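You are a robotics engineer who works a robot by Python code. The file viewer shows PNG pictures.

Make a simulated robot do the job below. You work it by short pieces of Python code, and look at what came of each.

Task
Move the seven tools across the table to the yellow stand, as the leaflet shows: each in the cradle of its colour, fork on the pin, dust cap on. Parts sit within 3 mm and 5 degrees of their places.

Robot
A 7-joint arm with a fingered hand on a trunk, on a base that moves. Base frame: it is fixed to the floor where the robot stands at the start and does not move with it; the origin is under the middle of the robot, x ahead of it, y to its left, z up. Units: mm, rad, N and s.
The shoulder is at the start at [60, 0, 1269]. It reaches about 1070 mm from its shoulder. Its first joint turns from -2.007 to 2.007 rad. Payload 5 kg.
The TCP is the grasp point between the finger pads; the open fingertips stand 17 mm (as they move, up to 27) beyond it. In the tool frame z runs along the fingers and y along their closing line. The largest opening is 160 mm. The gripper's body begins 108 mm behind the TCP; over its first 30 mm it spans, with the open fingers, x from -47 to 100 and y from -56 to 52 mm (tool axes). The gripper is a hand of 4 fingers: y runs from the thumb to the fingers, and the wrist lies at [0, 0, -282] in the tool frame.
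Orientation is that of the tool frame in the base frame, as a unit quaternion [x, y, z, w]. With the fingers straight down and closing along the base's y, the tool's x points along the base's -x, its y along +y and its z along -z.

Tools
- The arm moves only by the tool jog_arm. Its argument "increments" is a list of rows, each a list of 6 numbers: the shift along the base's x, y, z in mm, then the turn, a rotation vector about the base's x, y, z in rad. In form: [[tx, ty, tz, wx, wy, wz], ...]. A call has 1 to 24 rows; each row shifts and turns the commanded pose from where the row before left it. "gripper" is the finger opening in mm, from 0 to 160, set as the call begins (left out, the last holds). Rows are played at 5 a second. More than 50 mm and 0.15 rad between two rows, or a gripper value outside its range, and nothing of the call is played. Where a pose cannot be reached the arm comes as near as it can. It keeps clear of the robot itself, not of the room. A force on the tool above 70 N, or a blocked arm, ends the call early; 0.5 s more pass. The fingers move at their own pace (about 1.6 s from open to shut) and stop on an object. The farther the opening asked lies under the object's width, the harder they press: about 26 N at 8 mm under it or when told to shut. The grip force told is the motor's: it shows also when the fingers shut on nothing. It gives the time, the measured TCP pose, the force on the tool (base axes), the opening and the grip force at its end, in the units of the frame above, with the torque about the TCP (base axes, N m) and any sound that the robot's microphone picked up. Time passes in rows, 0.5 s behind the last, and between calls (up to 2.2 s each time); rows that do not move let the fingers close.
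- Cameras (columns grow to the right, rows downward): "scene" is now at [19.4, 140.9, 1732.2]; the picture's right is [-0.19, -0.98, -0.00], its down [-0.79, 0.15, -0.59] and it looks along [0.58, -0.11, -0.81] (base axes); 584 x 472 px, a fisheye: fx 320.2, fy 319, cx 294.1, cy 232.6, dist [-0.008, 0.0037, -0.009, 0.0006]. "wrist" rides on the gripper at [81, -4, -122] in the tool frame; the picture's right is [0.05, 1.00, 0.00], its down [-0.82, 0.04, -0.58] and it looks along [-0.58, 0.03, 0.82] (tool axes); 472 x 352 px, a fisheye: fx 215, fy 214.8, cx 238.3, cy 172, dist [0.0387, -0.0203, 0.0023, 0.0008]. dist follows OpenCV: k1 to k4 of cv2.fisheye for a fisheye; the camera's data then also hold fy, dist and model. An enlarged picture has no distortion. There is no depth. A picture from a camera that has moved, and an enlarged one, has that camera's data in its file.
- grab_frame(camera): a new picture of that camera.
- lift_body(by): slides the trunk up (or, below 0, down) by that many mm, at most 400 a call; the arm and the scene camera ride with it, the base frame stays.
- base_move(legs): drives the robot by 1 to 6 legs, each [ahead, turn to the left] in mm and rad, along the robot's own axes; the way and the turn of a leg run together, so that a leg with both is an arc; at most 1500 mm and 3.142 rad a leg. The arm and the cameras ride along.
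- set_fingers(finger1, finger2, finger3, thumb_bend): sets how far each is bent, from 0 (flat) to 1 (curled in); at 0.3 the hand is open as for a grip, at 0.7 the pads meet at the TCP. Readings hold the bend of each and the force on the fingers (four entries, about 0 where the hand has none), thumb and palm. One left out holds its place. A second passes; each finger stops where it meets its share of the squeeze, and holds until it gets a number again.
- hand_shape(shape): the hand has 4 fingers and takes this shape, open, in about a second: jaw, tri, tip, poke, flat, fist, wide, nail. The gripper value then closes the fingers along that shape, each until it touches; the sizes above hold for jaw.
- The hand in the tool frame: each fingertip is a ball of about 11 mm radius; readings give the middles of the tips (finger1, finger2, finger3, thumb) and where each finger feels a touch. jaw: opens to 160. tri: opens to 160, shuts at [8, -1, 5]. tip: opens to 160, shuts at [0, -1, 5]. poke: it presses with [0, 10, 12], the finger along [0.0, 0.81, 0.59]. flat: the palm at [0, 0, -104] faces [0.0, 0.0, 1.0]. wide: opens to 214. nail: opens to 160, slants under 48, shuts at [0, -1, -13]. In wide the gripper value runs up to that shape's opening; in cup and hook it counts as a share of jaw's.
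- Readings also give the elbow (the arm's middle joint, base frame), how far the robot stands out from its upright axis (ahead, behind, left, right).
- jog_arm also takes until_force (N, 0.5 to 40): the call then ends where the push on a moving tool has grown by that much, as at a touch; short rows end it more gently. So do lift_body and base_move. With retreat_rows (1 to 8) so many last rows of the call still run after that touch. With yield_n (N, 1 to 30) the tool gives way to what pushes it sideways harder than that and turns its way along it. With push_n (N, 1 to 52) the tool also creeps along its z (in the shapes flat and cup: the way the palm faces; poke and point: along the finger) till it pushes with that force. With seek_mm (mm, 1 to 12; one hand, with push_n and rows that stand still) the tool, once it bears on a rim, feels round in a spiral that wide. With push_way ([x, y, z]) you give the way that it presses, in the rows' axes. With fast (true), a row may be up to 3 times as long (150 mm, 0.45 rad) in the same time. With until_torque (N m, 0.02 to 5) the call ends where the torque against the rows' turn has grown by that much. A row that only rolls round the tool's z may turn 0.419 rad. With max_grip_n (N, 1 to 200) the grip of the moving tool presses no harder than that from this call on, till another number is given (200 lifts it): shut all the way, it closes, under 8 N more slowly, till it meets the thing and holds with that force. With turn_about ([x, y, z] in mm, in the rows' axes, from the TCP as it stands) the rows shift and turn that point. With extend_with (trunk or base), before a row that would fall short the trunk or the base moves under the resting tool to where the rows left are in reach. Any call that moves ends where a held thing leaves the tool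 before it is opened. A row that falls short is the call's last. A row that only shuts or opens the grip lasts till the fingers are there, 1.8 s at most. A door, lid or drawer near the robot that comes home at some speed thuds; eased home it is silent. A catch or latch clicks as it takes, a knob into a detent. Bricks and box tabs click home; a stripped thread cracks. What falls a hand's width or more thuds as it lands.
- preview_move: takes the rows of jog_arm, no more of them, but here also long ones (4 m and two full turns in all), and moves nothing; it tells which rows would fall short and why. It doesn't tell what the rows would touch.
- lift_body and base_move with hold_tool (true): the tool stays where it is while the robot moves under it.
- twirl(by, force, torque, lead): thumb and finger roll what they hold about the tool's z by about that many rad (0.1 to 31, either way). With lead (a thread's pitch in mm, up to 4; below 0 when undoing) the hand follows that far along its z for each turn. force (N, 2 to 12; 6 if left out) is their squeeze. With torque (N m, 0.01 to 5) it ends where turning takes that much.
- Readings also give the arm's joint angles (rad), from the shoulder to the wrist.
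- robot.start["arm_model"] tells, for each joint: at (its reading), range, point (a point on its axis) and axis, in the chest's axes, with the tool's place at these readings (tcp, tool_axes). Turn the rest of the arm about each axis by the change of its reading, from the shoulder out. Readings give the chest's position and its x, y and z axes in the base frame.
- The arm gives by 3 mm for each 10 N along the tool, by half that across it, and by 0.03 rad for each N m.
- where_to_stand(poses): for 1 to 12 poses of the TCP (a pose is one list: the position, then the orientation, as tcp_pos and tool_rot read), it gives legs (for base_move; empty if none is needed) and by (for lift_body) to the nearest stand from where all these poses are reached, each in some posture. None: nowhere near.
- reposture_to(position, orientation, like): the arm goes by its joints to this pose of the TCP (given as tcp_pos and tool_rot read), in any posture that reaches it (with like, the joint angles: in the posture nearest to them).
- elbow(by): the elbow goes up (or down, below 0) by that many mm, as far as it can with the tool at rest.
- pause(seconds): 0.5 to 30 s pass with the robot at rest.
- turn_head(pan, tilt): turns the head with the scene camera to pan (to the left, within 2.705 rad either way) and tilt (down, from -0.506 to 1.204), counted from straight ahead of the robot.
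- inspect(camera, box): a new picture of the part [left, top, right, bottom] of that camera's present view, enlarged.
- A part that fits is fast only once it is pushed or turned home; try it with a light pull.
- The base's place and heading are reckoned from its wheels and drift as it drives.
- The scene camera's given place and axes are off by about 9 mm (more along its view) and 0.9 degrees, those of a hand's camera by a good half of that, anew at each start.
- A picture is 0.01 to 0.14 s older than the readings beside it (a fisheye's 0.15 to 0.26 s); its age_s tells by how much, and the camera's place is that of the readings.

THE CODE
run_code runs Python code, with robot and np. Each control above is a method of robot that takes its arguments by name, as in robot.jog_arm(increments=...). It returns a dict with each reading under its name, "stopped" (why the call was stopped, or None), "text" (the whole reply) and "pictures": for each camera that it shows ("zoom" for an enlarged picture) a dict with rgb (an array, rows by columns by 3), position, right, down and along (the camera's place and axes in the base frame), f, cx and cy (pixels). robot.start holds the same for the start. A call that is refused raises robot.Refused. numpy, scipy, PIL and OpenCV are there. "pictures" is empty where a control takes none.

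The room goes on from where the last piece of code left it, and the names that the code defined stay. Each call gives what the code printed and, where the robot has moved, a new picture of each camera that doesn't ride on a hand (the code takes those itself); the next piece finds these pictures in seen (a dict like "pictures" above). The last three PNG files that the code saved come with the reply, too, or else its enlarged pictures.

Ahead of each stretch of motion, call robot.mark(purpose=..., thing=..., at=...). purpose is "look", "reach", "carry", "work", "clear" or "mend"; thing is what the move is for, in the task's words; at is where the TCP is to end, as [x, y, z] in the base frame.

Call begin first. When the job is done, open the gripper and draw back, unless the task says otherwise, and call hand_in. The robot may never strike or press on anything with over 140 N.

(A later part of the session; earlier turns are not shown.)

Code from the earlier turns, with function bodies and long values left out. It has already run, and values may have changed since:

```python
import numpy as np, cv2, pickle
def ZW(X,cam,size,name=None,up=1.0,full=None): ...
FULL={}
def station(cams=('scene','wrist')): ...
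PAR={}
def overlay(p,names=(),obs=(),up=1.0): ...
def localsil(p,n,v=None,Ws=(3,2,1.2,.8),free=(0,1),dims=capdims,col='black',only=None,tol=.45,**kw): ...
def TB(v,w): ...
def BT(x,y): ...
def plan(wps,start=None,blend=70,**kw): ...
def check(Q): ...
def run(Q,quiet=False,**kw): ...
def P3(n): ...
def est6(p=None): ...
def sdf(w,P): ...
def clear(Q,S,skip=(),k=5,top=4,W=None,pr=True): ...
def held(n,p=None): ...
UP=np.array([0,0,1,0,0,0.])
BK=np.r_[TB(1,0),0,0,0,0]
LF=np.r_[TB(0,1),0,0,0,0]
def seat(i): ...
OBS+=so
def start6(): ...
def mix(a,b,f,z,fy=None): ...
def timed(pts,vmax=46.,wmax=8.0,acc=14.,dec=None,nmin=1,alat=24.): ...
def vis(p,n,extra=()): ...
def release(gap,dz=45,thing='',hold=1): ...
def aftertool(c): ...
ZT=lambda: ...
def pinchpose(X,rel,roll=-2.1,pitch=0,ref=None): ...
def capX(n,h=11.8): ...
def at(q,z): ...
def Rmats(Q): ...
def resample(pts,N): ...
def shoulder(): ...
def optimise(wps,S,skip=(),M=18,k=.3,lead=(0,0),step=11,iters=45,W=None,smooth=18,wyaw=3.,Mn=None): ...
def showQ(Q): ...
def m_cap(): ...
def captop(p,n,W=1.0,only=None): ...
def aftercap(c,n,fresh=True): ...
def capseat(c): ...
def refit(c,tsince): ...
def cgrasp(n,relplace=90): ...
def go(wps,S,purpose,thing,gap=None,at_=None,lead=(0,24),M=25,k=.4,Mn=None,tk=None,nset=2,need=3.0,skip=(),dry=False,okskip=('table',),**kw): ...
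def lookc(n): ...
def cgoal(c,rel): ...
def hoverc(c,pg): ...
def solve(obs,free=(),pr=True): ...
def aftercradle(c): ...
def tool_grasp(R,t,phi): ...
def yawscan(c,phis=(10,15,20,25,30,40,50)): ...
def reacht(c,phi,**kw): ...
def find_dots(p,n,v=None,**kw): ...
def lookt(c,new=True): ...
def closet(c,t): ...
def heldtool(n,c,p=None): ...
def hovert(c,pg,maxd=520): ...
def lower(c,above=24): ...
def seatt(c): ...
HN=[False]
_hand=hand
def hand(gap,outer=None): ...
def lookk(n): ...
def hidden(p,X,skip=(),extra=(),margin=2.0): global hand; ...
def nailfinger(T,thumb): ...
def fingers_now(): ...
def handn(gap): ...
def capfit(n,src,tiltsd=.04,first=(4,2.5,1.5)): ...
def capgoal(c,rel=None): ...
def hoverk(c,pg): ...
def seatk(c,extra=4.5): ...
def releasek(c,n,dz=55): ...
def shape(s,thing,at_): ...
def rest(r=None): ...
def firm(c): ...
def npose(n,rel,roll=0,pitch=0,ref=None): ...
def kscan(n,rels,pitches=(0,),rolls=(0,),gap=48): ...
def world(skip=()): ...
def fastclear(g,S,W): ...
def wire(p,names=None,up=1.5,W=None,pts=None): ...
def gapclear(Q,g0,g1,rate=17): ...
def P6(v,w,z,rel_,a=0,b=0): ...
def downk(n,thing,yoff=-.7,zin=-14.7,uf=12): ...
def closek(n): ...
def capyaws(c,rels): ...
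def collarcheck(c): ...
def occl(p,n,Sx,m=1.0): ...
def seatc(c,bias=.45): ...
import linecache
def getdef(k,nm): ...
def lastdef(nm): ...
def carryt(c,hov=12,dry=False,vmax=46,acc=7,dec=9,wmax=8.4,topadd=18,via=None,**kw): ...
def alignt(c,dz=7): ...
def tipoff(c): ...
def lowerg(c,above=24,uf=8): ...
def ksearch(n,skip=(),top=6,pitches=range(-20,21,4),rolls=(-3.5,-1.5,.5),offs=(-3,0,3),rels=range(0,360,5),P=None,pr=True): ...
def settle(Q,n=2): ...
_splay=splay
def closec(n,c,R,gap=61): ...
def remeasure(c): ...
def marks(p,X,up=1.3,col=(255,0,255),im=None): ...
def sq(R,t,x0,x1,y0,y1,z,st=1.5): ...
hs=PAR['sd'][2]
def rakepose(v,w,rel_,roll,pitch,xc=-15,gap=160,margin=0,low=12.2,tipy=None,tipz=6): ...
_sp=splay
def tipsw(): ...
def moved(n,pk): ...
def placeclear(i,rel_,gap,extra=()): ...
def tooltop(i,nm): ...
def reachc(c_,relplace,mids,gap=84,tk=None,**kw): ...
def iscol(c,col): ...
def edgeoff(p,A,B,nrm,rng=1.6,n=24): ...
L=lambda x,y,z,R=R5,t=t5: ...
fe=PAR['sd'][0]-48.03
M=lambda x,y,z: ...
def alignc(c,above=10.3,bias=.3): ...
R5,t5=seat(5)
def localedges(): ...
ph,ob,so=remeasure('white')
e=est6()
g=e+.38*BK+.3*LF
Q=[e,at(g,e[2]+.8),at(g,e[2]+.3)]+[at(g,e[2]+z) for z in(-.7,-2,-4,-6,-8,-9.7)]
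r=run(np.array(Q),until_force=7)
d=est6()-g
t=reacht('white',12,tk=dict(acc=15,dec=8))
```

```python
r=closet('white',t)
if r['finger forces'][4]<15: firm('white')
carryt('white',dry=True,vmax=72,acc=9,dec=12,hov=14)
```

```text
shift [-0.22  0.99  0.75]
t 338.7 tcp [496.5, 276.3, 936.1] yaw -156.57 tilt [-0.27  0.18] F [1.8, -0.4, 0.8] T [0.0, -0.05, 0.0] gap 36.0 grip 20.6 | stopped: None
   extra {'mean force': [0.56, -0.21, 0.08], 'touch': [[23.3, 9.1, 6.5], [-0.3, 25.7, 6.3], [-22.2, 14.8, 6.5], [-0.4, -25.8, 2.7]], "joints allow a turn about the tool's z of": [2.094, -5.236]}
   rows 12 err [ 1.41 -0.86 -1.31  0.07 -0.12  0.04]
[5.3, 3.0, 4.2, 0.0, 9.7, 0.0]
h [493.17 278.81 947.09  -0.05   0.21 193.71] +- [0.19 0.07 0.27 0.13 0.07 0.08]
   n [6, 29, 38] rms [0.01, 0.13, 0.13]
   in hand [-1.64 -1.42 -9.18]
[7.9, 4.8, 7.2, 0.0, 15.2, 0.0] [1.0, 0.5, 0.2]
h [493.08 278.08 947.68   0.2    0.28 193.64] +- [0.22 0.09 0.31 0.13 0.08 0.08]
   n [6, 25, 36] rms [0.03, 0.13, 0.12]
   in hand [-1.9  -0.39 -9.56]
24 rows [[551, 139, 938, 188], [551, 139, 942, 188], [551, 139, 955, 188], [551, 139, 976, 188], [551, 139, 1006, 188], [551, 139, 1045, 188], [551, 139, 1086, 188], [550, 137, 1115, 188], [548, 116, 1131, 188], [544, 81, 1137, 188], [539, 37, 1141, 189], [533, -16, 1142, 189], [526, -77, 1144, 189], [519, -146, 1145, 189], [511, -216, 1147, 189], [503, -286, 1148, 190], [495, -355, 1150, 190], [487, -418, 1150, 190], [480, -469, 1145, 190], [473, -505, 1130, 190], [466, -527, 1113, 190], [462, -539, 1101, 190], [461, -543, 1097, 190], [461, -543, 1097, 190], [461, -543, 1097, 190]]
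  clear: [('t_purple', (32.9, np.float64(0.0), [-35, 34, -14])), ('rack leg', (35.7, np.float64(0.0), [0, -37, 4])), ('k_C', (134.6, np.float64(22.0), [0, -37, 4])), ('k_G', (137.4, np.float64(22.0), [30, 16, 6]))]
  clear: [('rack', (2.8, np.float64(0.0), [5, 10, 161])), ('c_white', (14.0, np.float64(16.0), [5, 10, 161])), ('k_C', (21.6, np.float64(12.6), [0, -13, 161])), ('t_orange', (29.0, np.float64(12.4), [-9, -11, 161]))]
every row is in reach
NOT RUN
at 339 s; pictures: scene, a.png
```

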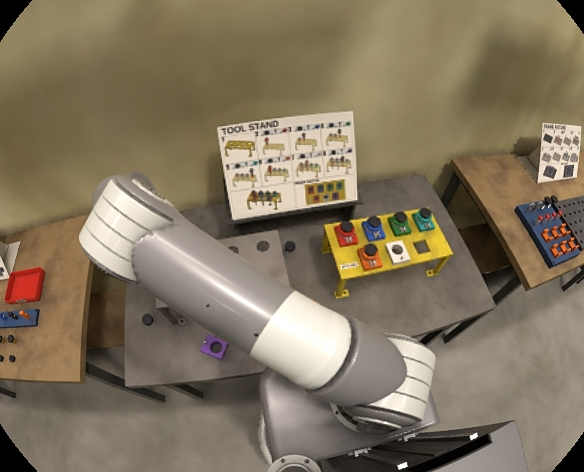

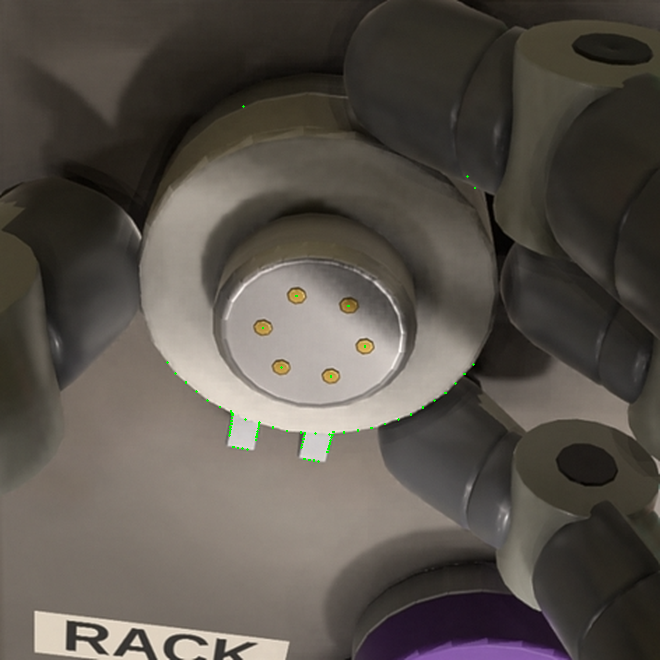

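```python
srcs={k:''.join(v[2]) for k,v in linecache.cache.items() if k.startswith('code') and len(v)>2}
s_=lastdef('carryt').replace('Q[:,2]>e[2]+L))','Q[:,2]>e[2]+L+6))'); assert 'L+6' in s_ and 'topadd' in s_; exec(s_)
r=carryt('white',vmax=72,acc=9,dec=12,hov=14)
if r: tipoff('white')
```

```text
24 rows [[551, 139, 938, 188], [551, 139, 942, 188], [551, 139, 955, 188], [551, 139, 976, 188], [551, 139, 1006, 188], [551, 139, 1045, 188], [551, 139, 1086, 188], [550, 137, 1115, 188], [548, 116, 1131, 188], [544, 81, 1137, 188], [539, 37, 1141, 189], [533, -16, 1142, 189], [526, -77, 1144, 189], [519, -146, 1145, 189], [511, -216, 1147, 189], [503, -286, 1148, 190], [495, -355, 1150, 190], [487, -418, 1150, 190], [480, -469, 1145, 190], [473, -505, 1130, 190], [466, -527, 1113, 190], [462, -539, 1101, 190], [461, -543, 1097, 190], [461, -543, 1097, 190], [461, -543, 1097, 190]]
  clear: [('t_purple', (32.9, np.float64(0.0), [-35, 34, -14])), ('rack leg', (35.7, np.float64(0.0), [0, -37, 4])), ('k_C', (134.6, np.float64(22.0), [0, -37, 4])), ('k_G', (137.4, np.float64(22.0), [30, 16, 6]))]
  clear: [('c_white', (14.0, np.float64(15.0), [5, 10, 161])), ('k_C', (21.6, np.float64(11.6), [0, -13, 161])), ('t_orange', (29.0, np.float64(11.4), [-9, -11, 161])), ('stand', (30.2, np.float64(15.0), [5, 10, 161]))]
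every row is in reach
t 344.0 tcp [587.0, -405.3, 1095.7] yaw -154.35 tilt [-0.27  0.17] F [-0.1, -0.5, -4.6] T [0.0, 0.01, -0.04] gap 34.2 grip 25.7 | stopped: None
   extra {'mean force': [0.15, -0.15, -4.25], 'touch': [[22.5, 7.6, 6.3], [-0.4, 25.9, 7.0], [-22.4, 13.8, 5.9], [0.4, -25.4, 3.2]], "joints allow a turn about the tool's z of": [4.363, -3.665]}
   rows 24 err [ 0.99 -1.24 -1.65  0.18  0.17  0.27]
[9.9, 8.5, 9.1, 0.0, 21.6, 0.0]
   dropped k_G 7.1
st_wrist_344.0 [ 1.26  0.39  0.29 -0.02  0.16  0.05] +- [0.18 0.13 0.04 0.02 0.03 0.01]
    [('c_red', 64, 0.15), ('c_blue', 68, 0.23), ('c_white', 107, 0.14), ('c_teal', 68, 0.24), ('c_orange', 85, 0.15), ('c_green', 78, 0.2), ('k_B', 76, 0.11), ('k_C', 67, 0.13), ('k_E', 51, 0.12), ('stand', 65, 0.11), ('stand', 44, 0.08), ('stand', 32, 0.15)]
h [ 586.01 -405.87 1106.68    0.77    1.55  196.05] +- [0.26 0.12 0.36 0.15 0.09 0.1 ]
   n [4, 22, 38] rms [0.05, 0.15, 0.15]
   in hand [-1.53  0.54 -9.13]
c_white off [ 0.17 -0.28  0.08] rot [-0.01  0.01  0.27]
goal-est [  -1.76    1.35 -159.55   -0.33   -0.78   -1.54] adj [1.26 0.39 0.29]
tip less bore [-2.72  0.88 13.95]
at 344 s; pictures: scene, a.png
```

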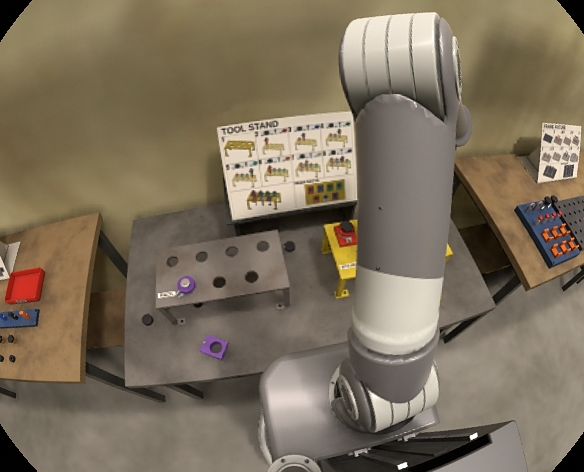

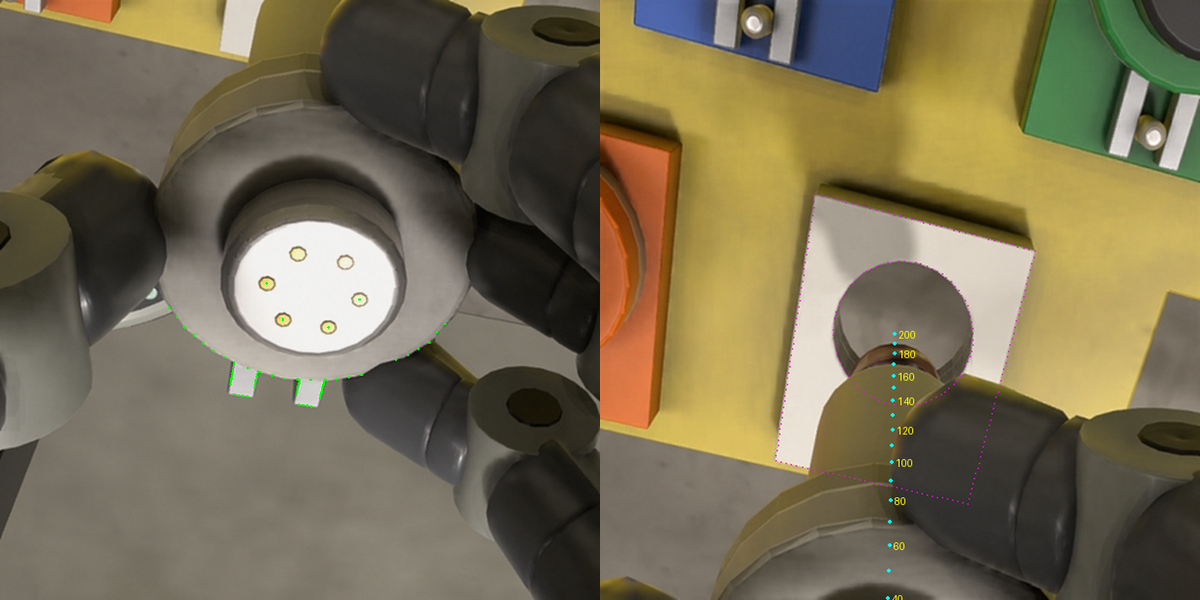

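```python
r=lower('white')
```

```text
t 346.9 tcp [585.8, -404.7, 961.0] yaw -154.58 tilt [ 1.48 -0.84] F [-0.2, 0.6, -4.3] T [-0.02, 0.03, 0.0] gap 34.3 grip 26.2 | stopped: None
   extra {'mean force': [-0.2, -0.03, -4.11], 'touch': [[22.2, 8.0, 6.9], [0.5, 25.8, 5.3], [-23.2, 13.7, 6.3], [-0.9, -25.5, 2.5]], "joints allow a turn about the tool's z of": [4.014, -4.363]}
   rows 14 err [ 0.47 -1.36 -0.99  0.05 -0.22 -0.38]
st_wrist_346.9 [-0.24  0.09 -0.46  0.08 -0.01 -0.11] +- [0.09 0.06 0.03 0.02 0.03 0.01]
    [('c_blue', 56, 0.19), ('c_teal', 58, 0.34), ('c_orange', 48, 0.16), ('c_green', 63, 0.12), ('k_B', 51, 0.1), ('k_C', 62, 0.13), ('k_G', 71, 0.13), ('stand', 33, 0.18), ('stand', 32, 0.09), ('stand', 17, 0.1)]
h [ 584.02 -404.64  971.54    0.01   -0.33  195.59] +- [0.24 0.13 0.37 0.15 0.1  0.1 ]
   n [4, 22, 39] rms [0.06, 0.13, 0.14]
   in hand [-1.28  0.6  -9.41]
c_white off [ 0.17 -0.28  0.08] rot [-0.01  0.01  0.27]
goal-est [ -0.08   0.25 -24.44   0.13  -0.     0.33] adj [-0.24  0.09 -0.46]
at 347 s; pictures: scene, a.png
```

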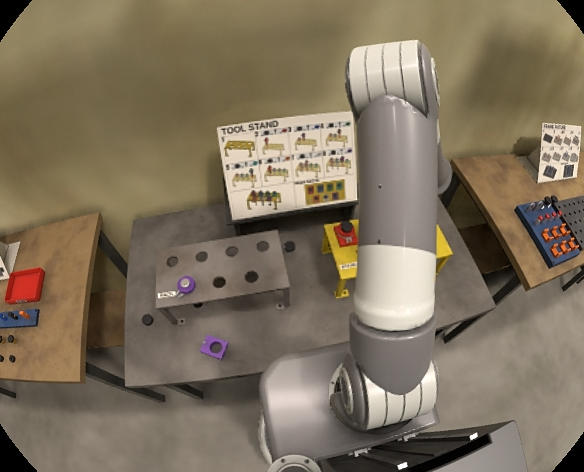

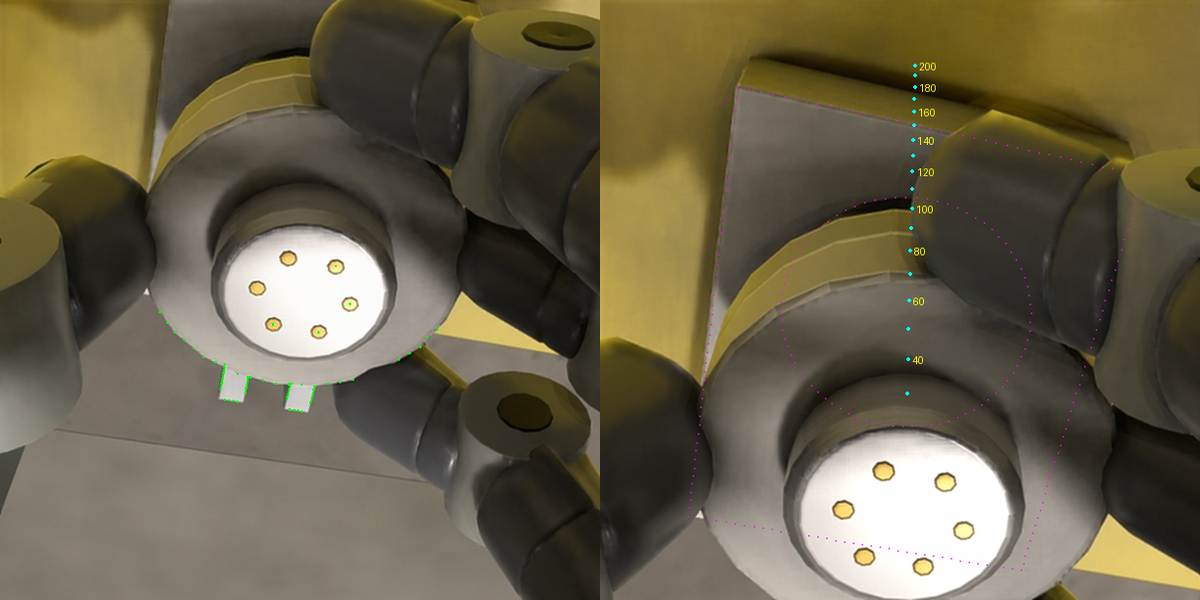

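```python
if seatt('white'):
    release(60,45,'white tool'); aftertool('white')
```

```text
t 348.9 tcp [586.6, -404.5, 936.1] yaw -154.72 tilt [ 1.54 -0.59] F [0.5, 0.0, 2.6] T [0.12, 0.09, -0.01] gap 34.3 grip 26.1 | stopped: None
   extra {'touch': [[24.1, 8.6, 5.4], [0.1, 25.9, 4.5], [-23.1, 12.9, 4.9], [0.1, -24.0, 2.8]], "joints allow a turn about the tool's z of": [3.665, -4.363]}
   rows 9 err [ 1.51 -1.1   0.89 -0.08  0.03 -0.22]
target z 937.7
seated True
t 352.3 tcp [584.8, -404.5, 979.0] yaw -154.71 tilt [ 1.21 -0.67] F [-0.3, 0.5, -0.2] T [0.01, 0.02, -0.01] gap 60.7 grip 0.1 | stopped: None
   extra {"joints allow a turn about the tool's z of": [4.014, -4.363]}
   rows 7 err [-0.72 -1.17 -1.97 -0.01 -0.06  0.29]
st_wrist_352.3 [0.34 0.69 0.14 0.   0.05 0.04] +- [0.1  0.08 0.04 0.02 0.03 0.01]
    [('t_white', 6, 0.04), ('t_white', 46, 0.18), ('t_white', 30, 0.17), ('c_blue', 50, 0.17), ('c_white', 72, 0.22), ('c_teal', 59, 0.17), ('c_orange', 49, 0.12), ('c_green', 64, 0.15), ('k_B', 73, 0.07), ('k_C', 68, 0.13), ('k_G', 72, 0.12), ('stand', 35, 0.21), ('stand', 22, 0.1)]
t_white off [-0.98 -0.26  0.89] rot [-0.   -0.03  0.15]
c_white off [ 0.06 -0.36 -0.19] rot [-0.01  0.04  0.11]
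at 352 s; pictures: scene, b.png, a.png
```

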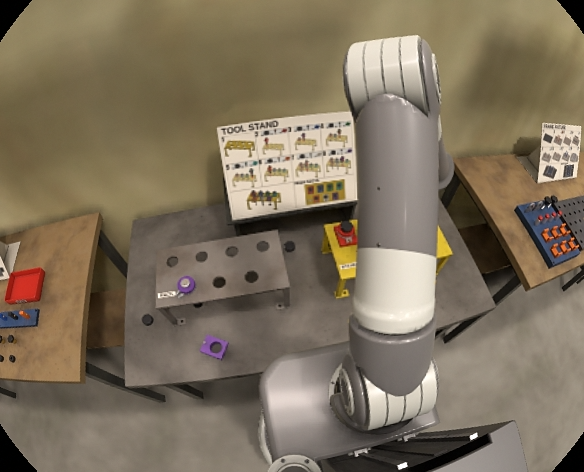

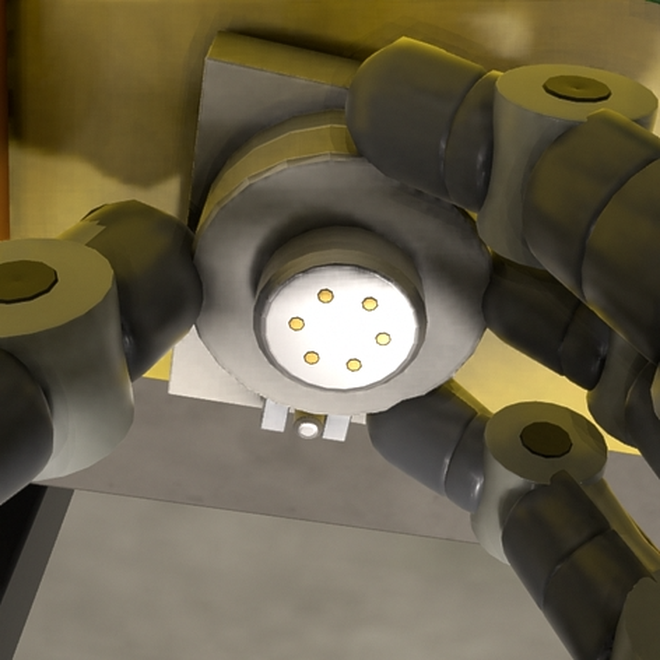

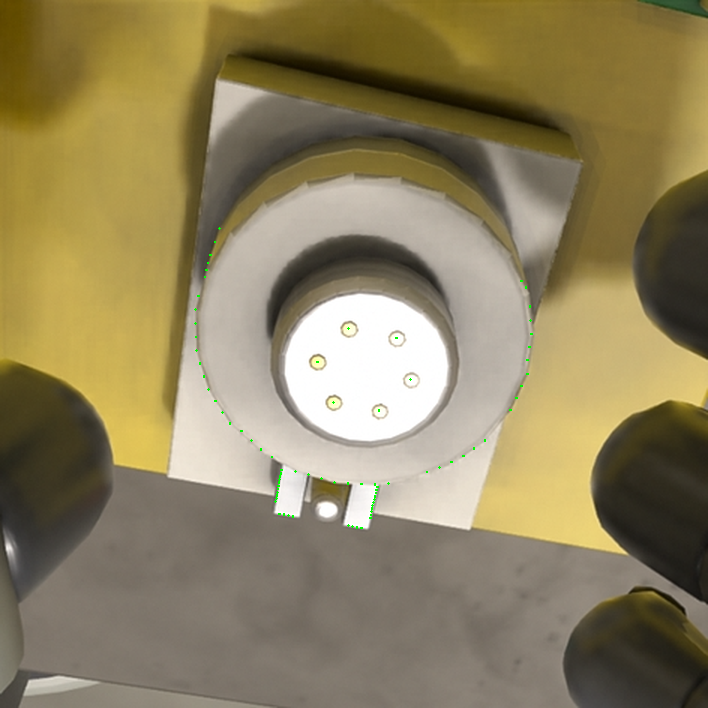

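```python
vF,wF=BT(*P3('k_F')[:2]); S=_hand(160); W=[w for w in world(['k_F']) if w[0]!='table']; W=[w for w in W if sdf(w,np.array([np.r_[TB(600,-260),z] for z in(780,900,1100)])).min()<220]; res=[]
for xc in(15,-15):
  for rel_ in range(262,312,4):
    for roll in(6,10,14,18,22,26):
      for pitch in(3,5,7,9,11,13):
        if xc==15 and pitch>7: continue
        g=rakepose(vF,wF,rel_,roll,pitch,xc=xc,margin=5); b=fastclear(g,S,W); res.append((round(b[0],1),xc,rel_,roll,pitch,b[1],S[b[2],:3].round().tolist()))
res.sort(reverse=True)
for xc in(15,-15):
    for r_ in [r for r in res if r[1]==xc][:7]: print(r_)
```

```text
(9.6, 15, 262, 14, 7, 'rack', [80.0, -4.0, -124.0])
(9.2, 15, 266, 14, 7, 'rack', [80.0, -4.0, -124.0])
(8.4, 15, 270, 14, 7, 'shelf', [-12.0, 42.0, -128.0])
(6.7, 15, 262, 14, 5, 'rack', [80.0, -4.0, -124.0])
(5.9, 15, 270, 14, 5, 'rack', [80.0, -4.0, -124.0])
(5.9, 15, 266, 14, 5, 'rack', [80.0, -4.0, -124.0])
(5.4, 15, 274, 14, 7, 'shelf', [-19.0, 41.0, -128.0])
(11.1, -15, 278, 10, 13, 'rack', [80.0, 9.0, -124.0])
(11.1, -15, 274, 10, 13, 'rack', [80.0, 9.0, -124.0])
(10.7, -15, 282, 10, 13, 'shelf', [-19.0, 41.0, -128.0])
(9.6, -15, 270, 10, 13, 'rack', [40.0, 12.0, -118.0])
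(8.4, -15, 286, 10, 11, 'rack', [80.0, 9.0, -124.0])
(8.4, -15, 282, 10, 11, 'rack', [80.0, 9.0, -124.0])
(8.2, -15, 286, 10, 13, 'shelf', [-26.0, 39.0, -128.0])
at 352 s; pictures: none, as the robot has not moved
```

```python
res=[]
for rel_ in(276,280,284):
  for roll in(9,11,13):
    for pitch in(10,11,12,13):
        g=rakepose(vF,wF,rel_,roll,pitch,margin=4.5); ps=[g,g+20*UP]+[rakepose(v,wF+(v-vF)*39/204,rel_,roll,pitch) for v in(600,540,480,428)]
        b=min(fastclear(q,S,W) for q in ps); res.append((round(b[0],1),rel_,roll,pitch,b[1],S[b[2],:3].round().tolist()))
res.sort(reverse=True); print(res[:4]); _,rel_,roll,pitch=res[0][:4]; RK=dict(rel_=rel_,roll=roll,pitch=pitch)
e=start6(); g=rakepose(vF,wF,margin=4.5,**RK); print(g,BT(*g[:2]))
W1=[e,P6(445,-430,1005,220,*g[4:]*.3),P6(470,-290,960,262,*g[4:]*.8),g+75*UP-45*BK,g+32*UP-14*BK,g+20*UP-1*BK,g+3*UP]
r=go(W1,_hand(160),'reach','dust cap for the white tool',160,lead=(0,16),M=22,k=.5,tk=dict(acc=13,dec=6,wmax=8.2),Mn={'k_F':9},dry=True)
```

```text
[(5.8, 276, 13, 12, 'shelf', [-30.0, 52.0, -85.0]), (5.4, 276, 13, 11, 'rack leg', [35.0, 68.0, -61.0]), (5.1, 276, 11, 12, 'rack leg', [35.0, 68.0, -61.0]), (5.0, 276, 13, 13, 'stand', [-38.0, 5.0, -118.0])]
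[616.13 -78.32 806.99 292.47   6.29  16.46] [ 574.46 -236.12]
20 rows [[459, -543, 979, 190], [458, -538, 980, 191], [457, -522, 983, 194], [455, -497, 988, 200], [452, -462, 994, 207], [448, -425, 1000, 215], [446, -387, 1004, 222], [445, -351, 1004, 230], [448, -318, 995, 238], [458, -291, 978, 246], [475, -272, 954, 254], [497, -263, 921, 261], [517, -260, 889, 266], [534, -256, 862, 270], [549, -249, 842, 274], [563, -241, 830, 276], [573, -236, 821, 277], [575, -236, 813, 277], [574, -236, 810, 277], [574, -236, 810, 277], [574, -236, 810, 277]]
  clear: [('k_F', (3.5, np.float64(18.0), [-30, 90, 6])), ('shelf', (8.9, np.float64(18.0), [-19, 41, -128])), ('k_C', (9.4, np.float64(0.0), [0, -93, 4])), ('rack', (12.5, np.float64(18.0), [40, 12, -118]))]
   every row is in reach
NOT RUN
at 352 s; pictures: scene
```

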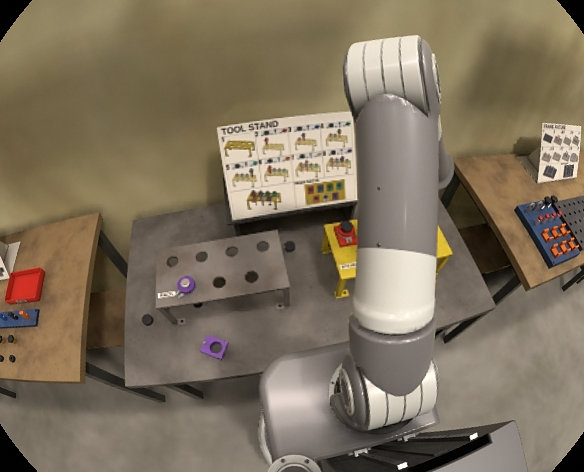

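```python
W1=[e,e+20*UP-8*BK+6*LF,P6(440,-430,1012,220,*g[4:]*.3),P6(470,-290,960,262,*g[4:]*.8),g+75*UP-45*BK-18*LF,g+32*UP-14*BK-4*LF,g+20*UP-2*BK,g+3*UP]
kw1=dict(lead=(20,16),M=22,k=.5,tk=dict(acc=13,dec=6,wmax=8.2),Mn={'k_F':9})
r=go(W1,_hand(160),'reach','dust cap for the white tool',160,dry=True,**kw1)
def stroke(e0):
    ws=[rakepose(v,w,**RK) for v,w in((vF-3,wF-1),(590,-255),(520,-272),(426,-278))]; ws=[np.r_[q[:3],e0[3:]] for q in ws]; up_=ws[-1]+28*UP+4*BK
    Q=np.r_[[e0],plan(ws[1:],start=ws[0]+5*BK,acc=4,dec=3.5,vmax=17),plan([up_],start=ws[-1],acc=11,dec=10)[1:]]; Q=settle(Q,1 if len(Q)<25 else 0); showQ(Q); c=clear(Q,_hand(160),skip=['table','k_F']); print(check(np.r_[[est6()],Q])); return Q,c,ws
Q,c,ws=stroke(g+3*UP)
```

```text
20 rows [[459, -543, 979, 190], [456, -540, 985, 190], [451, -528, 998, 192], [446, -501, 1007, 198], [444, -466, 1010, 205], [442, -429, 1011, 213], [441, -392, 1009, 221], [442, -356, 1005, 229], [446, -323, 996, 237], [455, -295, 981, 245], [472, -274, 958, 253], [495, -264, 925, 260], [515, -261, 892, 266], [533, -257, 865, 270], [548, -250, 844, 274], [562, -241, 830, 276], [572, -236, 821, 277], [575, -236, 813, 277], [574, -236, 810, 277], [574, -236, 810, 277], [574, -236, 810, 277]]
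  clear: [('k_F', (3.5, np.float64(18.0), [-30, 90, 6])), ('shelf', (8.9, np.float64(18.0), [-19, 41, -128])), ('k_C', (9.4, np.float64(0.0), [0, -93, 4])), ('rack', (12.5, np.float64(18.0), [40, 12, -118]))]
   every row is in reach
NOT RUN
24 rows [[574, -236, 810, 277], [572, -238, 807, 277], [570, -238, 807, 277], [565, -240, 807, 277], [557, -243, 807, 277], [545, -246, 807, 277], [530, -251, 807, 277], [514, -255, 807, 277], [499, -259, 807, 277], [483, -263, 807, 277], [467, -266, 807, 277], [451, -268, 807, 277], [435, -270, 807, 277], [419, -271, 807, 277], [403, -273, 807, 277], [389, -274, 807, 277], [378, -274, 807, 277], [370, -275, 807, 277], [366, -275, 807, 277], [364, -275, 807, 277], [365, -275, 811, 277], [366, -275, 822, 277], [368, -275, 832, 277], [368, -275, 835, 277], [368, -275, 835, 277]]
  clear: [('rack leg', (2.9, np.float64(6.4), [30, 90, 6])), ('stand', (7.7, np.float64(17.8), [-38, 5, -118])), ('shelf', (8.9, np.float64(0.0), [-19, 41, -128])), ('rack leg foot', (9.1, np.float64(6.2), [30, 90, 6]))]
every row is in reach
at 352 s; pictures: scene
```

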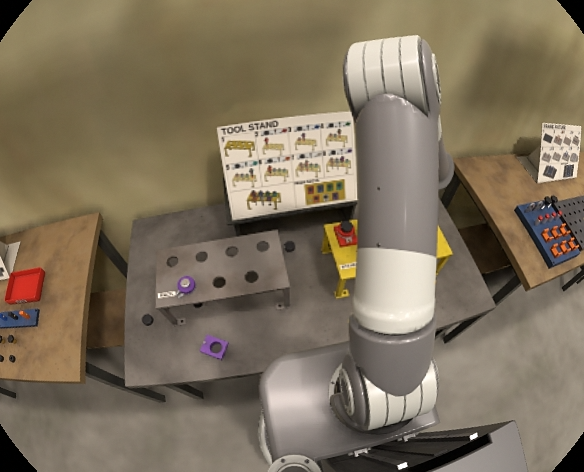

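```python
res=[]
for rel_ in(262,266,270,274):
  for roll in(12,14,16):
    for pitch in(6,7,8):
        g=rakepose(vF,wF,rel_,roll,pitch,xc=15,margin=4,low=11.7); ps=[g,g+20*UP-3*BK]+[rakepose(v,wF+(v-vF)*22/235,rel_,roll,pitch,xc=15,low=11.7) for v in(610,590,570,540,480,440,397)]
        b=min(fastclear(q,S,[w for w in world(['k_F']) if w[0]!='table']) for q in ps); res.append((round(b[0],1),rel_,roll,pitch,b[1],S[b[2],:3].round().tolist()))
res.sort(reverse=True); [print(x) for x in res[:6]]
splay=_splay
for v in(370,385,400):
    print(v,[(w,ksearch('k_F',rels=range(245,330,10),pitches=(-4,0),rolls=(-2.5,),offs=(0,),P=np.r_[TB(v,w),775.4],pr=False)[0][:3]) for w in(-268,-258)])
splay=_sp
```

```text
(7.1, 270, 14, 8, 'rack', [80.0, 9.0, -124.0])
(7.1, 266, 14, 8, 'rack', [80.0, 9.0, -124.0])
(7.1, 262, 14, 8, 'rack', [80.0, 9.0, -124.0])
(6.0, 274, 14, 8, 'shelf', [-19.0, 41.0, -128.0])
(5.5, 274, 14, 7, 'rack', [80.0, 9.0, -124.0])
(5.5, 270, 14, 7, 'rack', [80.0, 9.0, -124.0])
370 [(-268, (22.8, 275, 0)), (-258, (13.8, 275, 0))]
385 [(-268, (16.7, 285, 0)), (-258, (9.4, 275, 0))]
400 [(-268, (12.5, 295, 0)), (-258, (6.7, 285, 0))]
at 352 s; pictures: none, as the robot has not moved
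```

```python
def stroke(e0):
    ws=[rakepose(v,w,**RK) for v,w in((vF-2,wF-1),(585,-263),(520,-273),(398,-272))]; ws=[np.r_[q[:3],e0[3:]] for q in ws]; up_=ws[-1]+28*UP+4*BK
    Q=np.r_[[e0],plan(ws[1:],start=ws[0]+4*BK+1*LF,acc=4.5,dec=4,vmax=21,blend=30),plan([up_],start=ws[-1],acc=11,dec=10)[1:]]; Q=settle(Q,1 if len(Q)<25 else 0); showQ(Q); c=clear(Q,_hand(160),skip=['table','k_F']); print(check(np.r_[[est6()],Q])); return Q,c,ws
g=rakepose(vF,wF,margin=4.5,**RK); Q,c,ws=stroke(g+3*UP)
if c[0][1][0]>7:
    r=go(W1,_hand(160),'reach','dust cap for the white tool',160,**kw1)
    if r:
        station(); t=lookk('k_F'); print(tipsw(),BT(*P3('k_F')[:2])); wire(FULL['wrist'],['rack','stand','shelf'],2).save('a.png')
```

```text
23 rows [[574, -236, 810, 277], [572, -237, 807, 277], [570, -238, 807, 277], [564, -240, 807, 277], [555, -245, 807, 277], [542, -251, 807, 277], [524, -258, 807, 277], [504, -263, 807, 277], [484, -266, 807, 277], [464, -269, 807, 277], [444, -270, 807, 277], [423, -270, 807, 277], [403, -270, 807, 277], [383, -270, 807, 277], [366, -270, 807, 277], [353, -269, 807, 277], [344, -269, 807, 277], [338, -269, 807, 277], [336, -269, 807, 277], [337, -269, 811, 277], [338, -269, 822, 277], [340, -269, 832, 277], [340, -269, 835, 277], [340, -269, 835, 277]]
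  clear: [('rack leg', (7.6, np.float64(5.8), [30, 90, 6])), ('shelf', (8.9, np.float64(0.0), [-19, 41, -128])), ('rack', (11.0, np.float64(1.0), [40, 12, -118])), ('rack leg foot', (11.0, np.float64(5.6), [30, 90, 6]))]
every row is in reach
20 rows [[459, -543, 979, 190], [456, -540, 985, 190], [451, -528, 998, 192], [446, -501, 1007, 198], [444, -466, 1010, 205], [442, -429, 1011, 213], [441, -392, 1009, 221], [442, -356, 1005, 229], [446, -323, 996, 237], [455, -295, 981, 245], [472, -274, 958, 253], [495, -264, 925, 260], [515, -261, 892, 266], [533, -257, 865, 270], [548, -250, 844, 274], [562, -241, 830, 276], [572, -236, 821, 277], [575, -236, 813, 277], [574, -236, 810, 277], [574, -236, 810, 277], [574, -236, 810, 277]]
  clear: [('k_F', (3.5, np.float64(18.0), [-30, 90, 6])), ('shelf', (8.9, np.float64(18.0), [-19, 41, -128])), ('k_C', (9.4, np.float64(0.0), [0, -93, 4])), ('rack', (12.5, np.float64(18.0), [40, 12, -118]))]
   every row is in reach
t 356.4 tcp [616.7, -77.5, 811.6] yaw -65.99 tilt [-16.27   6.22] F [-0.8, -0.2, 0.3] T [-0.01, -0.03, -0.01] gap 158.8 grip 0.1 | stopped: None
   extra {'mean force': [-0.37, -0.32, 0.02], "joints allow a turn about the tool's z of": [4.538, -2.967]}
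   rows 20 err [0.57 0.82 1.61 0.15 0.03 0.07]
st_wrist_356.4 [-1.12  1.23 -0.77  0.05  0.05  0.  ] +- [0.38 0.33 0.72 0.08 0.08 0.09]
    [('k_F', 18, 0.04)]
cap in hand [-17.78  61.34  17.89] 18
[[ 659.3 -191.1   28.3]
 [ 661.1 -219.    21.2]
 [ 663.7 -248.7   15.3]
 [ 484.7 -248.    63.8]] [ 631.93 -239.34]
at 356 s; pictures: scene, a.png
```

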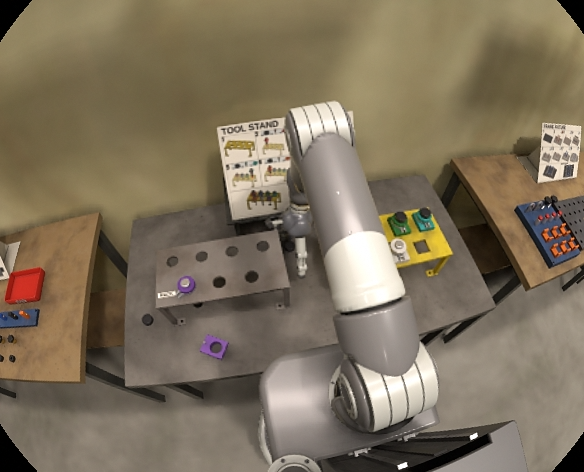

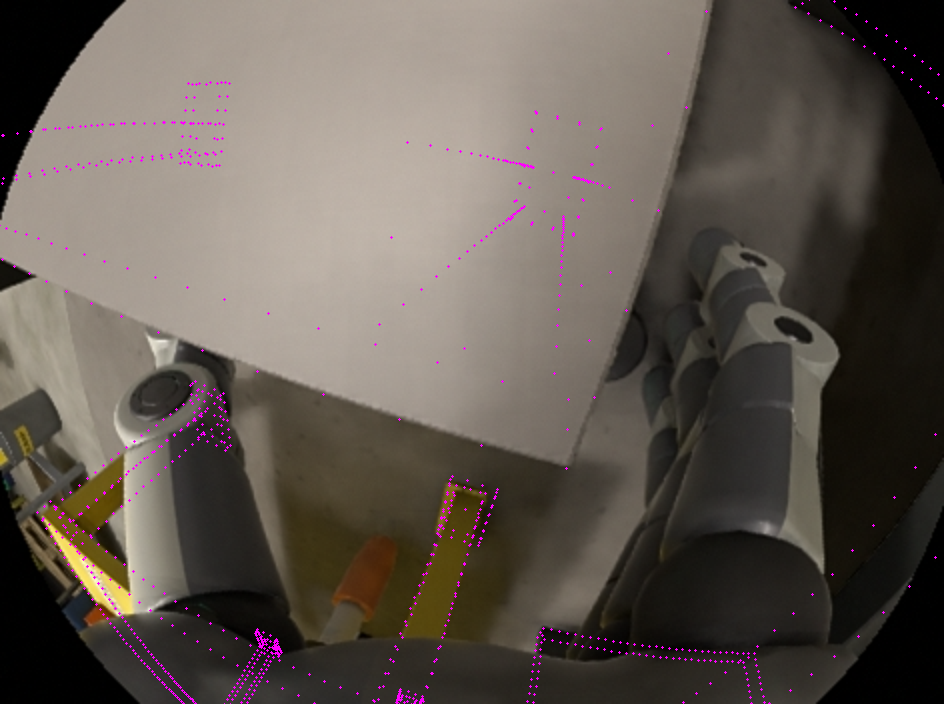

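```python
e=est6(); Q,c,ws=stroke(e)
if c[0][1][0]>6:
    robot.mark(purpose='work',thing='dust cap for the white tool',at=[float(x) for x in ws[-1][:3]])
    r=run(Q); station(); pk=np.r_[TB(401,-272),775.43]; ZW(pk,'wrist',200,'b.png',1.4); print(tipsw()); moved('k_F',pk)
```

```text
23 rows [[575, -235, 810, 278], [572, -237, 807, 278], [570, -238, 807, 278], [564, -240, 807, 278], [555, -245, 807, 278], [542, -251, 807, 278], [524, -258, 807, 278], [504, -263, 807, 278], [484, -266, 807, 278], [464, -269, 807, 278], [444, -270, 807, 278], [423, -270, 807, 278], [403, -270, 807, 278], [383, -270, 807, 278], [366, -270, 807, 278], [353, -269, 807, 278], [344, -269, 807, 278], [338, -269, 807, 278], [336, -269, 807, 278], [337, -269, 811, 278], [338, -269, 822, 278], [340, -269, 832, 278], [340, -269, 835, 278], [340, -269, 835, 278]]
  clear: [('rack leg', (7.0, np.float64(5.8), [30, 90, 6])), ('shelf', (7.6, np.float64(0.0), [-19, 41, -128])), ('rack leg foot', (10.7, np.float64(5.6), [30, 90, 6])), ('rack', (11.0, np.float64(1.0), [40, 12, -118]))]
every row is in reach
t 361.1 tcp [399.4, -171.6, 834.6] yaw -66.01 tilt [-16.12   6.25] F [-0.4, -0.3, 0.6] T [0.01, 0.0, 0.0] gap 158.8 grip 0.0 | stopped: None
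   extra {"joints allow a turn about the tool's z of": [4.887, -3.491]}
   rows 23 err [ 0.94 -0.22 -0.39 -0.19  0.09 -0.2 ]
[[ 424.6 -226.1   54.7]
 [ 426.4 -254.    47.7]
 [ 428.9 -283.6   41.8]
 [ 249.7 -282.4   89.6]]
Traceback (most recent call last):
  File "code195", line 4, in <module>
    r=run(Q); station(); pk=np.r_[TB(401,-272),775.43]; ZW(pk,'wrist',200,'b.png',1.4); print(tipsw()); moved('k_F',pk)
                                                                                                        ~~~~~^^^^^^^^^^
  File "code168", line 4, in moved
    so=survey(skip=[n],maxd=420); solve(so); p=ZW(P3(n),'wrist',110)
                                  ~~~~~^^^^
  File "code75", line 11, in solve
    _solve(obs,free,False); rm=[float(np.sqrt(np.mean(resid(o)**2)))/max(.15,np.median(.4/o['sc']) if 'sc' in o else .15) for o in obs]; j=int(np.argmax(rm))
                                                                                                                                               ~~~~~~~~~^^^^
ValueError: attempt to get argmax of an empty sequence
at 361 s; pictures: scene, b.png
```

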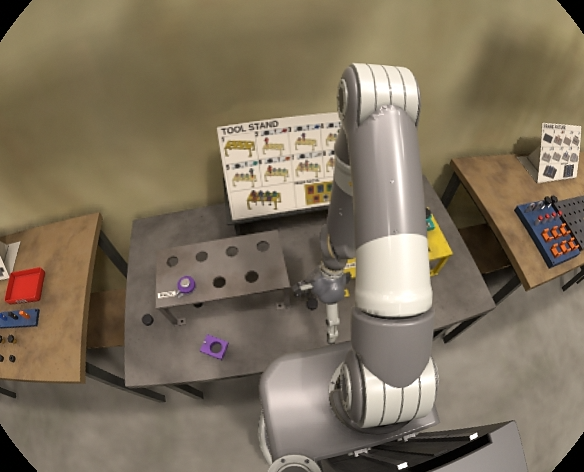

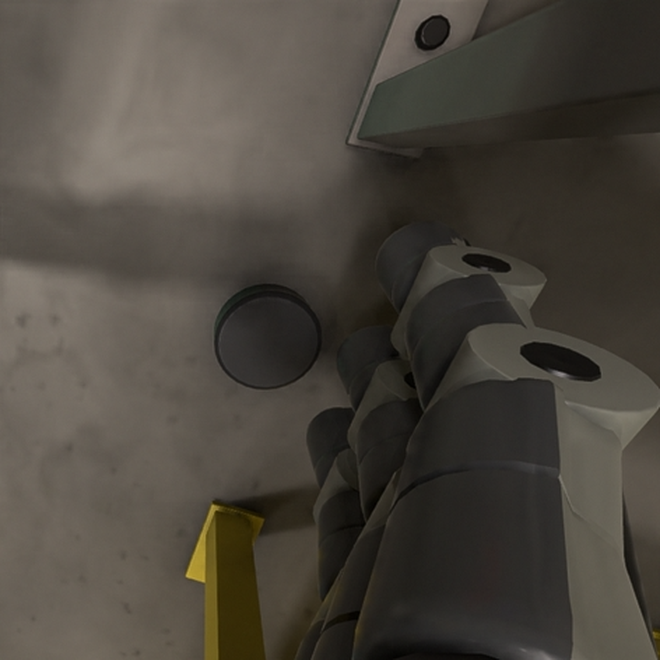

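```python
n='k_F'; p=ZW(P3(n),'wrist',110); o=localsil(p,n,Ws=(8,5,2.5,1.5,1,.7),only=vis(p,n),free=(0,1)); PAR[n][:]=o['v']; OBS.append(o); overlay(p,[n],[o],1.4).save('a.png'); print(P3(n),np.round(BT(*P3(n)[:2]),1),len(o['K']),o['rms'])
splay=_splay; best=ksearch('k_F',rels=range(270,320,5),pitches=(-4,-2,0,2),rolls=(-2.5,),offs=(0,),top=3); splay=_sp
b=best[0]; e=start6(); g=npose('k_F',b[1],-2.5,b[2]); gh=g+23*UP
clear(np.array([e,e+UP]),handn(160))
HN[0]=True; pts=optimise([e,mix(e,gh,.5,822),gh+5*UP-3*BK,gh],handn(56),lead=(0,3),M=22,k=.5,Mn={'table':1,'k_F':10}); Q2=settle(timed(pts,acc=8,dec=6,vmax=36,wmax=6.5),2); showQ(Q2); c=clear(Q2,handn(48)); m=gapclear(Q2,160,48); ck=check(Q2); print(ck); HN[0]=False
```

```text
[ 458.65 -154.22  775.43] [ 402.6 -268.4] 76 0.20912458367138534
k_F
   (16.8, 295, 2, -2.5, 0, 'rack leg', -6.2, [30.0, 52.0, -92.0])
   (3.7, 280, -4, -2.5, 0, 'rack leg', -7.3, [80.0, 9.0, -124.0])
   (2.2, 310, 2, -2.5, 0, 'rack leg', -6.2, [30.0, 65.0, -76.0])
  clear: [('rack leg', (17.7, np.float64(0.0), [30, 94, 6])), ('k_F', (19.5, np.float64(0.0), [-30, 94, 6])), ('stand', (27.4, np.float64(0.0), [-30, 46, -99])), ('table', (29.7, np.float64(0.0), [-30, 94, 6]))]
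12 rows [[341, -269, 835, 278], [342, -270, 835, 278], [346, -271, 832, 279], [352, -273, 827, 280], [361, -275, 821, 282], [372, -276, 812, 284], [384, -276, 803, 287], [393, -274, 794, 291], [399, -271, 788, 293], [403, -268, 785, 294], [404, -267, 784, 295], [404, -267, 784, 295], [404, -267, 784, 295]]
  clear: [('table', (7.5, np.float64(10.0), [-30, 94, 6])), ('k_F', (13.2, np.float64(10.0), [0, -36, -13])), ('rack leg', (16.8, np.float64(10.0), [30, 52, -92])), ('rack', (18.5, np.float64(10.0), [38, 28, -118]))]
  while the fingers move: (7, 48, 'k_F', 15.8)
every row is in reach
at 361 s; pictures: scene, a.png
```

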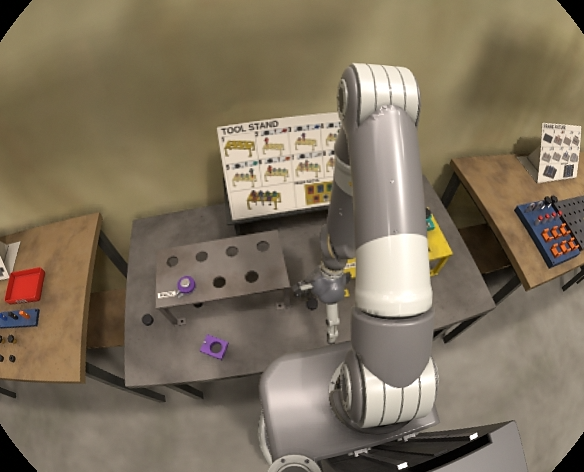

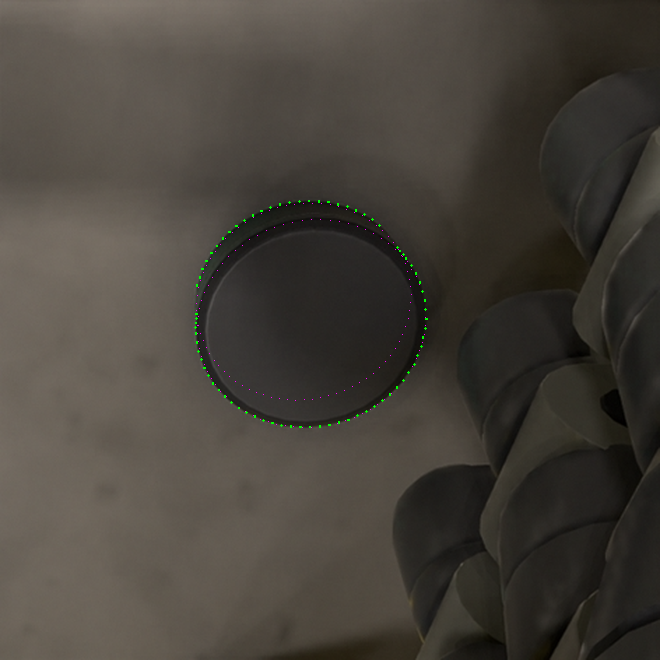

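```python
shape('nail','dust cap for the white tool',g); Q2[0]=start6(); r=run(Q2,gripper=48); station(); t=lookk('k_F')
if abs(t[0])<6 and abs(t[1])<8:
    r=downk('k_F','dust cap for the white tool',yoff=-.7,zin=-14.3)
    if not r['stopped']:
        closek('k_F'); PAR['h'][3:5]=0; capyaws('white',range(60,420,12))
```

```text
t 362.0 tcp [399.3, -171.5, 834.4] yaw -66.01 tilt [-16.12   6.25] F [0.7, -0.6, -0.3] T [-0.03, 0.0, 0.0] gap 158.8 grip 0.1 | stopped: None
t 364.9 tcp [459.2, -153.4, 783.3] yaw -50.10 tilt [0.43 3.09] F [-1.4, -0.2, 0.9] T [0.01, 0.02, 0.01] gap 48.8 grip 0.1 | stopped: None
   extra {'mean force': [0.01, -0.12, -0.31], "joints allow a turn about the tool's z of": [4.887, -4.887]}
   rows 12 err [-0.14 -0.44 -0.48 -0.11 -0.05  0.2 ]
st_wrist_364.9 [ 1.22 -0.11  0.36 -0.01 -0.04  0.01] +- [0.26 0.26 0.34 0.08 0.08 0.09]
    [('k_F', 78, 0.09)]
cap in hand [ 0.22 -2.16  8.55] 78
  clear: [('rack leg', (16.8, np.float64(2.0), [30, 52, -92])), ('rack', (17.9, np.float64(0.0), [80, 9, -124])), ('stand', (21.4, np.float64(0.0), [-37, -24, -118])), ('stand leg', (24.7, np.float64(3.6), [-37, -24, -128]))]
t 366.3 tcp [458.0, -154.2, 761.2] yaw -50.10 tilt [0.43 3.09] F [-0.3, 0.5, -1.3] T [0.01, 0.06, 0.04] gap 48.5 grip 0.1 | stopped: None
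   extra {"joints allow a turn about the tool's z of": [4.887, -4.887]}
   rows 6 err [-1.13 -1.35 -0.22  0.05 -0.01  0.06]
[[30.1, 123.5, -14.6], [0.2, 34.6, -11.8], [-29.5, 118.8, -9.7], [-0.4, -35.9, -14.4]] [0.1, 0.0, 0.1, 0.0, 0.0, 0.0]
t 368.2 tcp [459.0, -153.8, 762.9] yaw -50.00 tilt [1.08 3.41] F [0.9, 0.9, 4.5] T [0.28, -0.41, 0.03] gap 33.1 grip 5.5 | stopped: None
   extra {'mean force': [0.28, 0.26, 0.96], 'touch': [[29.7, 104.0, 10.0], [0.4, 18.0, -12.8], [-31.5, 107.0, 7.1], [1.4, -19.6, -12.6]], "joints allow a turn about the tool's z of": [4.887, -4.887]}
[[29.9, 105.2, 0.3], [0.2, 25.7, -12.2], [-29.9, 108.0, -0.9], [0.0, -29.9, -13.6]] [1.5, 4.8, 3.1, 0.1, 4.9, 0.0]
h [ 457.45 -153.14  777.93   -0.06   -2.14    0.  ] +- [0.1  0.11 0.21 0.3  0.32 0.  ]
   n [51, 56] rms [0.15, 0.19] in hand [  0.59  -1.46 -14.38] tilt in hand [3.25 1.33]
60:k_G 9 | 72:k_G 11 | 84:t_green 18 | 96:k_E 18 | 108:k_E 10 | 120:k_E 9 | 132:c_blue 11 | 144:c_blue 16 | 156:t_orange 11 | 168:k_C 2 | 180:k_C -2 | 192:k_C 2 | 204:t_green 5 | 216:t_green -14 | 228:k_G -17 | 240:t_green -13 | 252:t_green -16 | 264:k_G -18 | 276:k_E -17 | 288:k_E -16 | 300:t_blue -11 | 312:k_E -18 | 324:t_blue -16 | 336:k_C -17 | 348:k_C -17 | 360:t_orange -8 | 372:k_C -17 | 384:k_C -17 | 396:c_orange -8 | 408:t_orange 1
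at 368 s; pictures: scene, b.png
```

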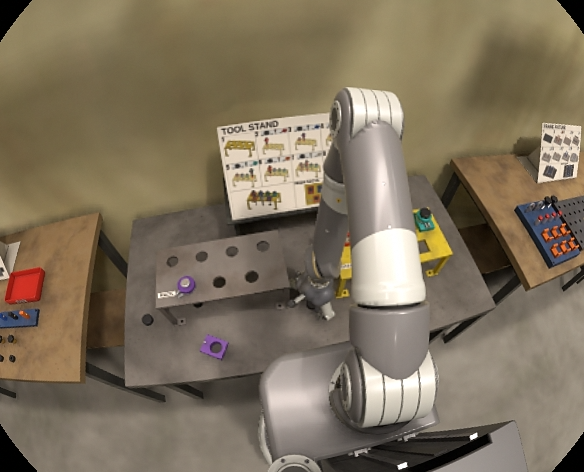

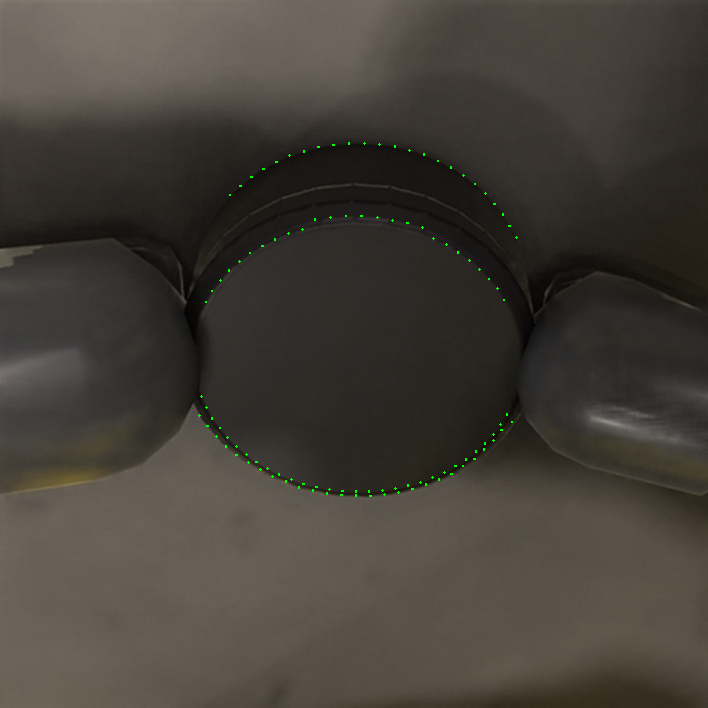

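```python
e=start6(); gk=capgoal('white',149); gh=gk+14.5*UP; S=np.vstack([handn(38),held('h')]); pg=FULL['wrist']
WG=[e,e+16*UP,P6(390,-280,830,288,*e[4:]),P6(370,-310,910,262,*e[4:]),P6(365,-390,980,215,*e[4:]),P6(420,-500,992,168,*gk[4:]),gh+16*UP,gh]
kw2=dict(at_=gk,lead=(12,16),M=22,k=.5,tk=dict(acc=10,dec=9,vmax=52,wmax=10),fast=True)
r=go(WG,S,'carry','dust cap for the white tool',dry=True,**kw2)
```

```text
23 rows [[404, -267, 763, 295], [404, -266, 768, 295], [402, -270, 782, 294], [397, -275, 805, 290], [392, -278, 839, 284], [388, -278, 879, 276], [385, -280, 918, 266], [383, -289, 945, 256], [381, -303, 963, 246], [381, -320, 978, 236], [383, -339, 989, 227], [388, -361, 992, 217], [397, -387, 993, 207], [406, -413, 992, 197], [416, -439, 992, 187], [426, -466, 991, 178], [435, -491, 989, 169], [443, -512, 985, 161], [450, -528, 979, 155], [455, -539, 969, 151], [458, -544, 957, 149], [458, -544, 952, 149], [458, -544, 952, 149], [458, -544, 952, 149]]
  clear: [('t_white', (5.0, np.float64(21.0), [-7, 7, -7])), ('rack leg', (15.7, np.float64(1.0), [30, 52, -92])), ('rack', (18.5, np.float64(1.0), [38, 28, -138])), ('stand', (19.9, np.float64(6.4), [-30, 94, 6]))]
   every row is in reach
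NOT RUN
at 368 s; pictures: scene
```

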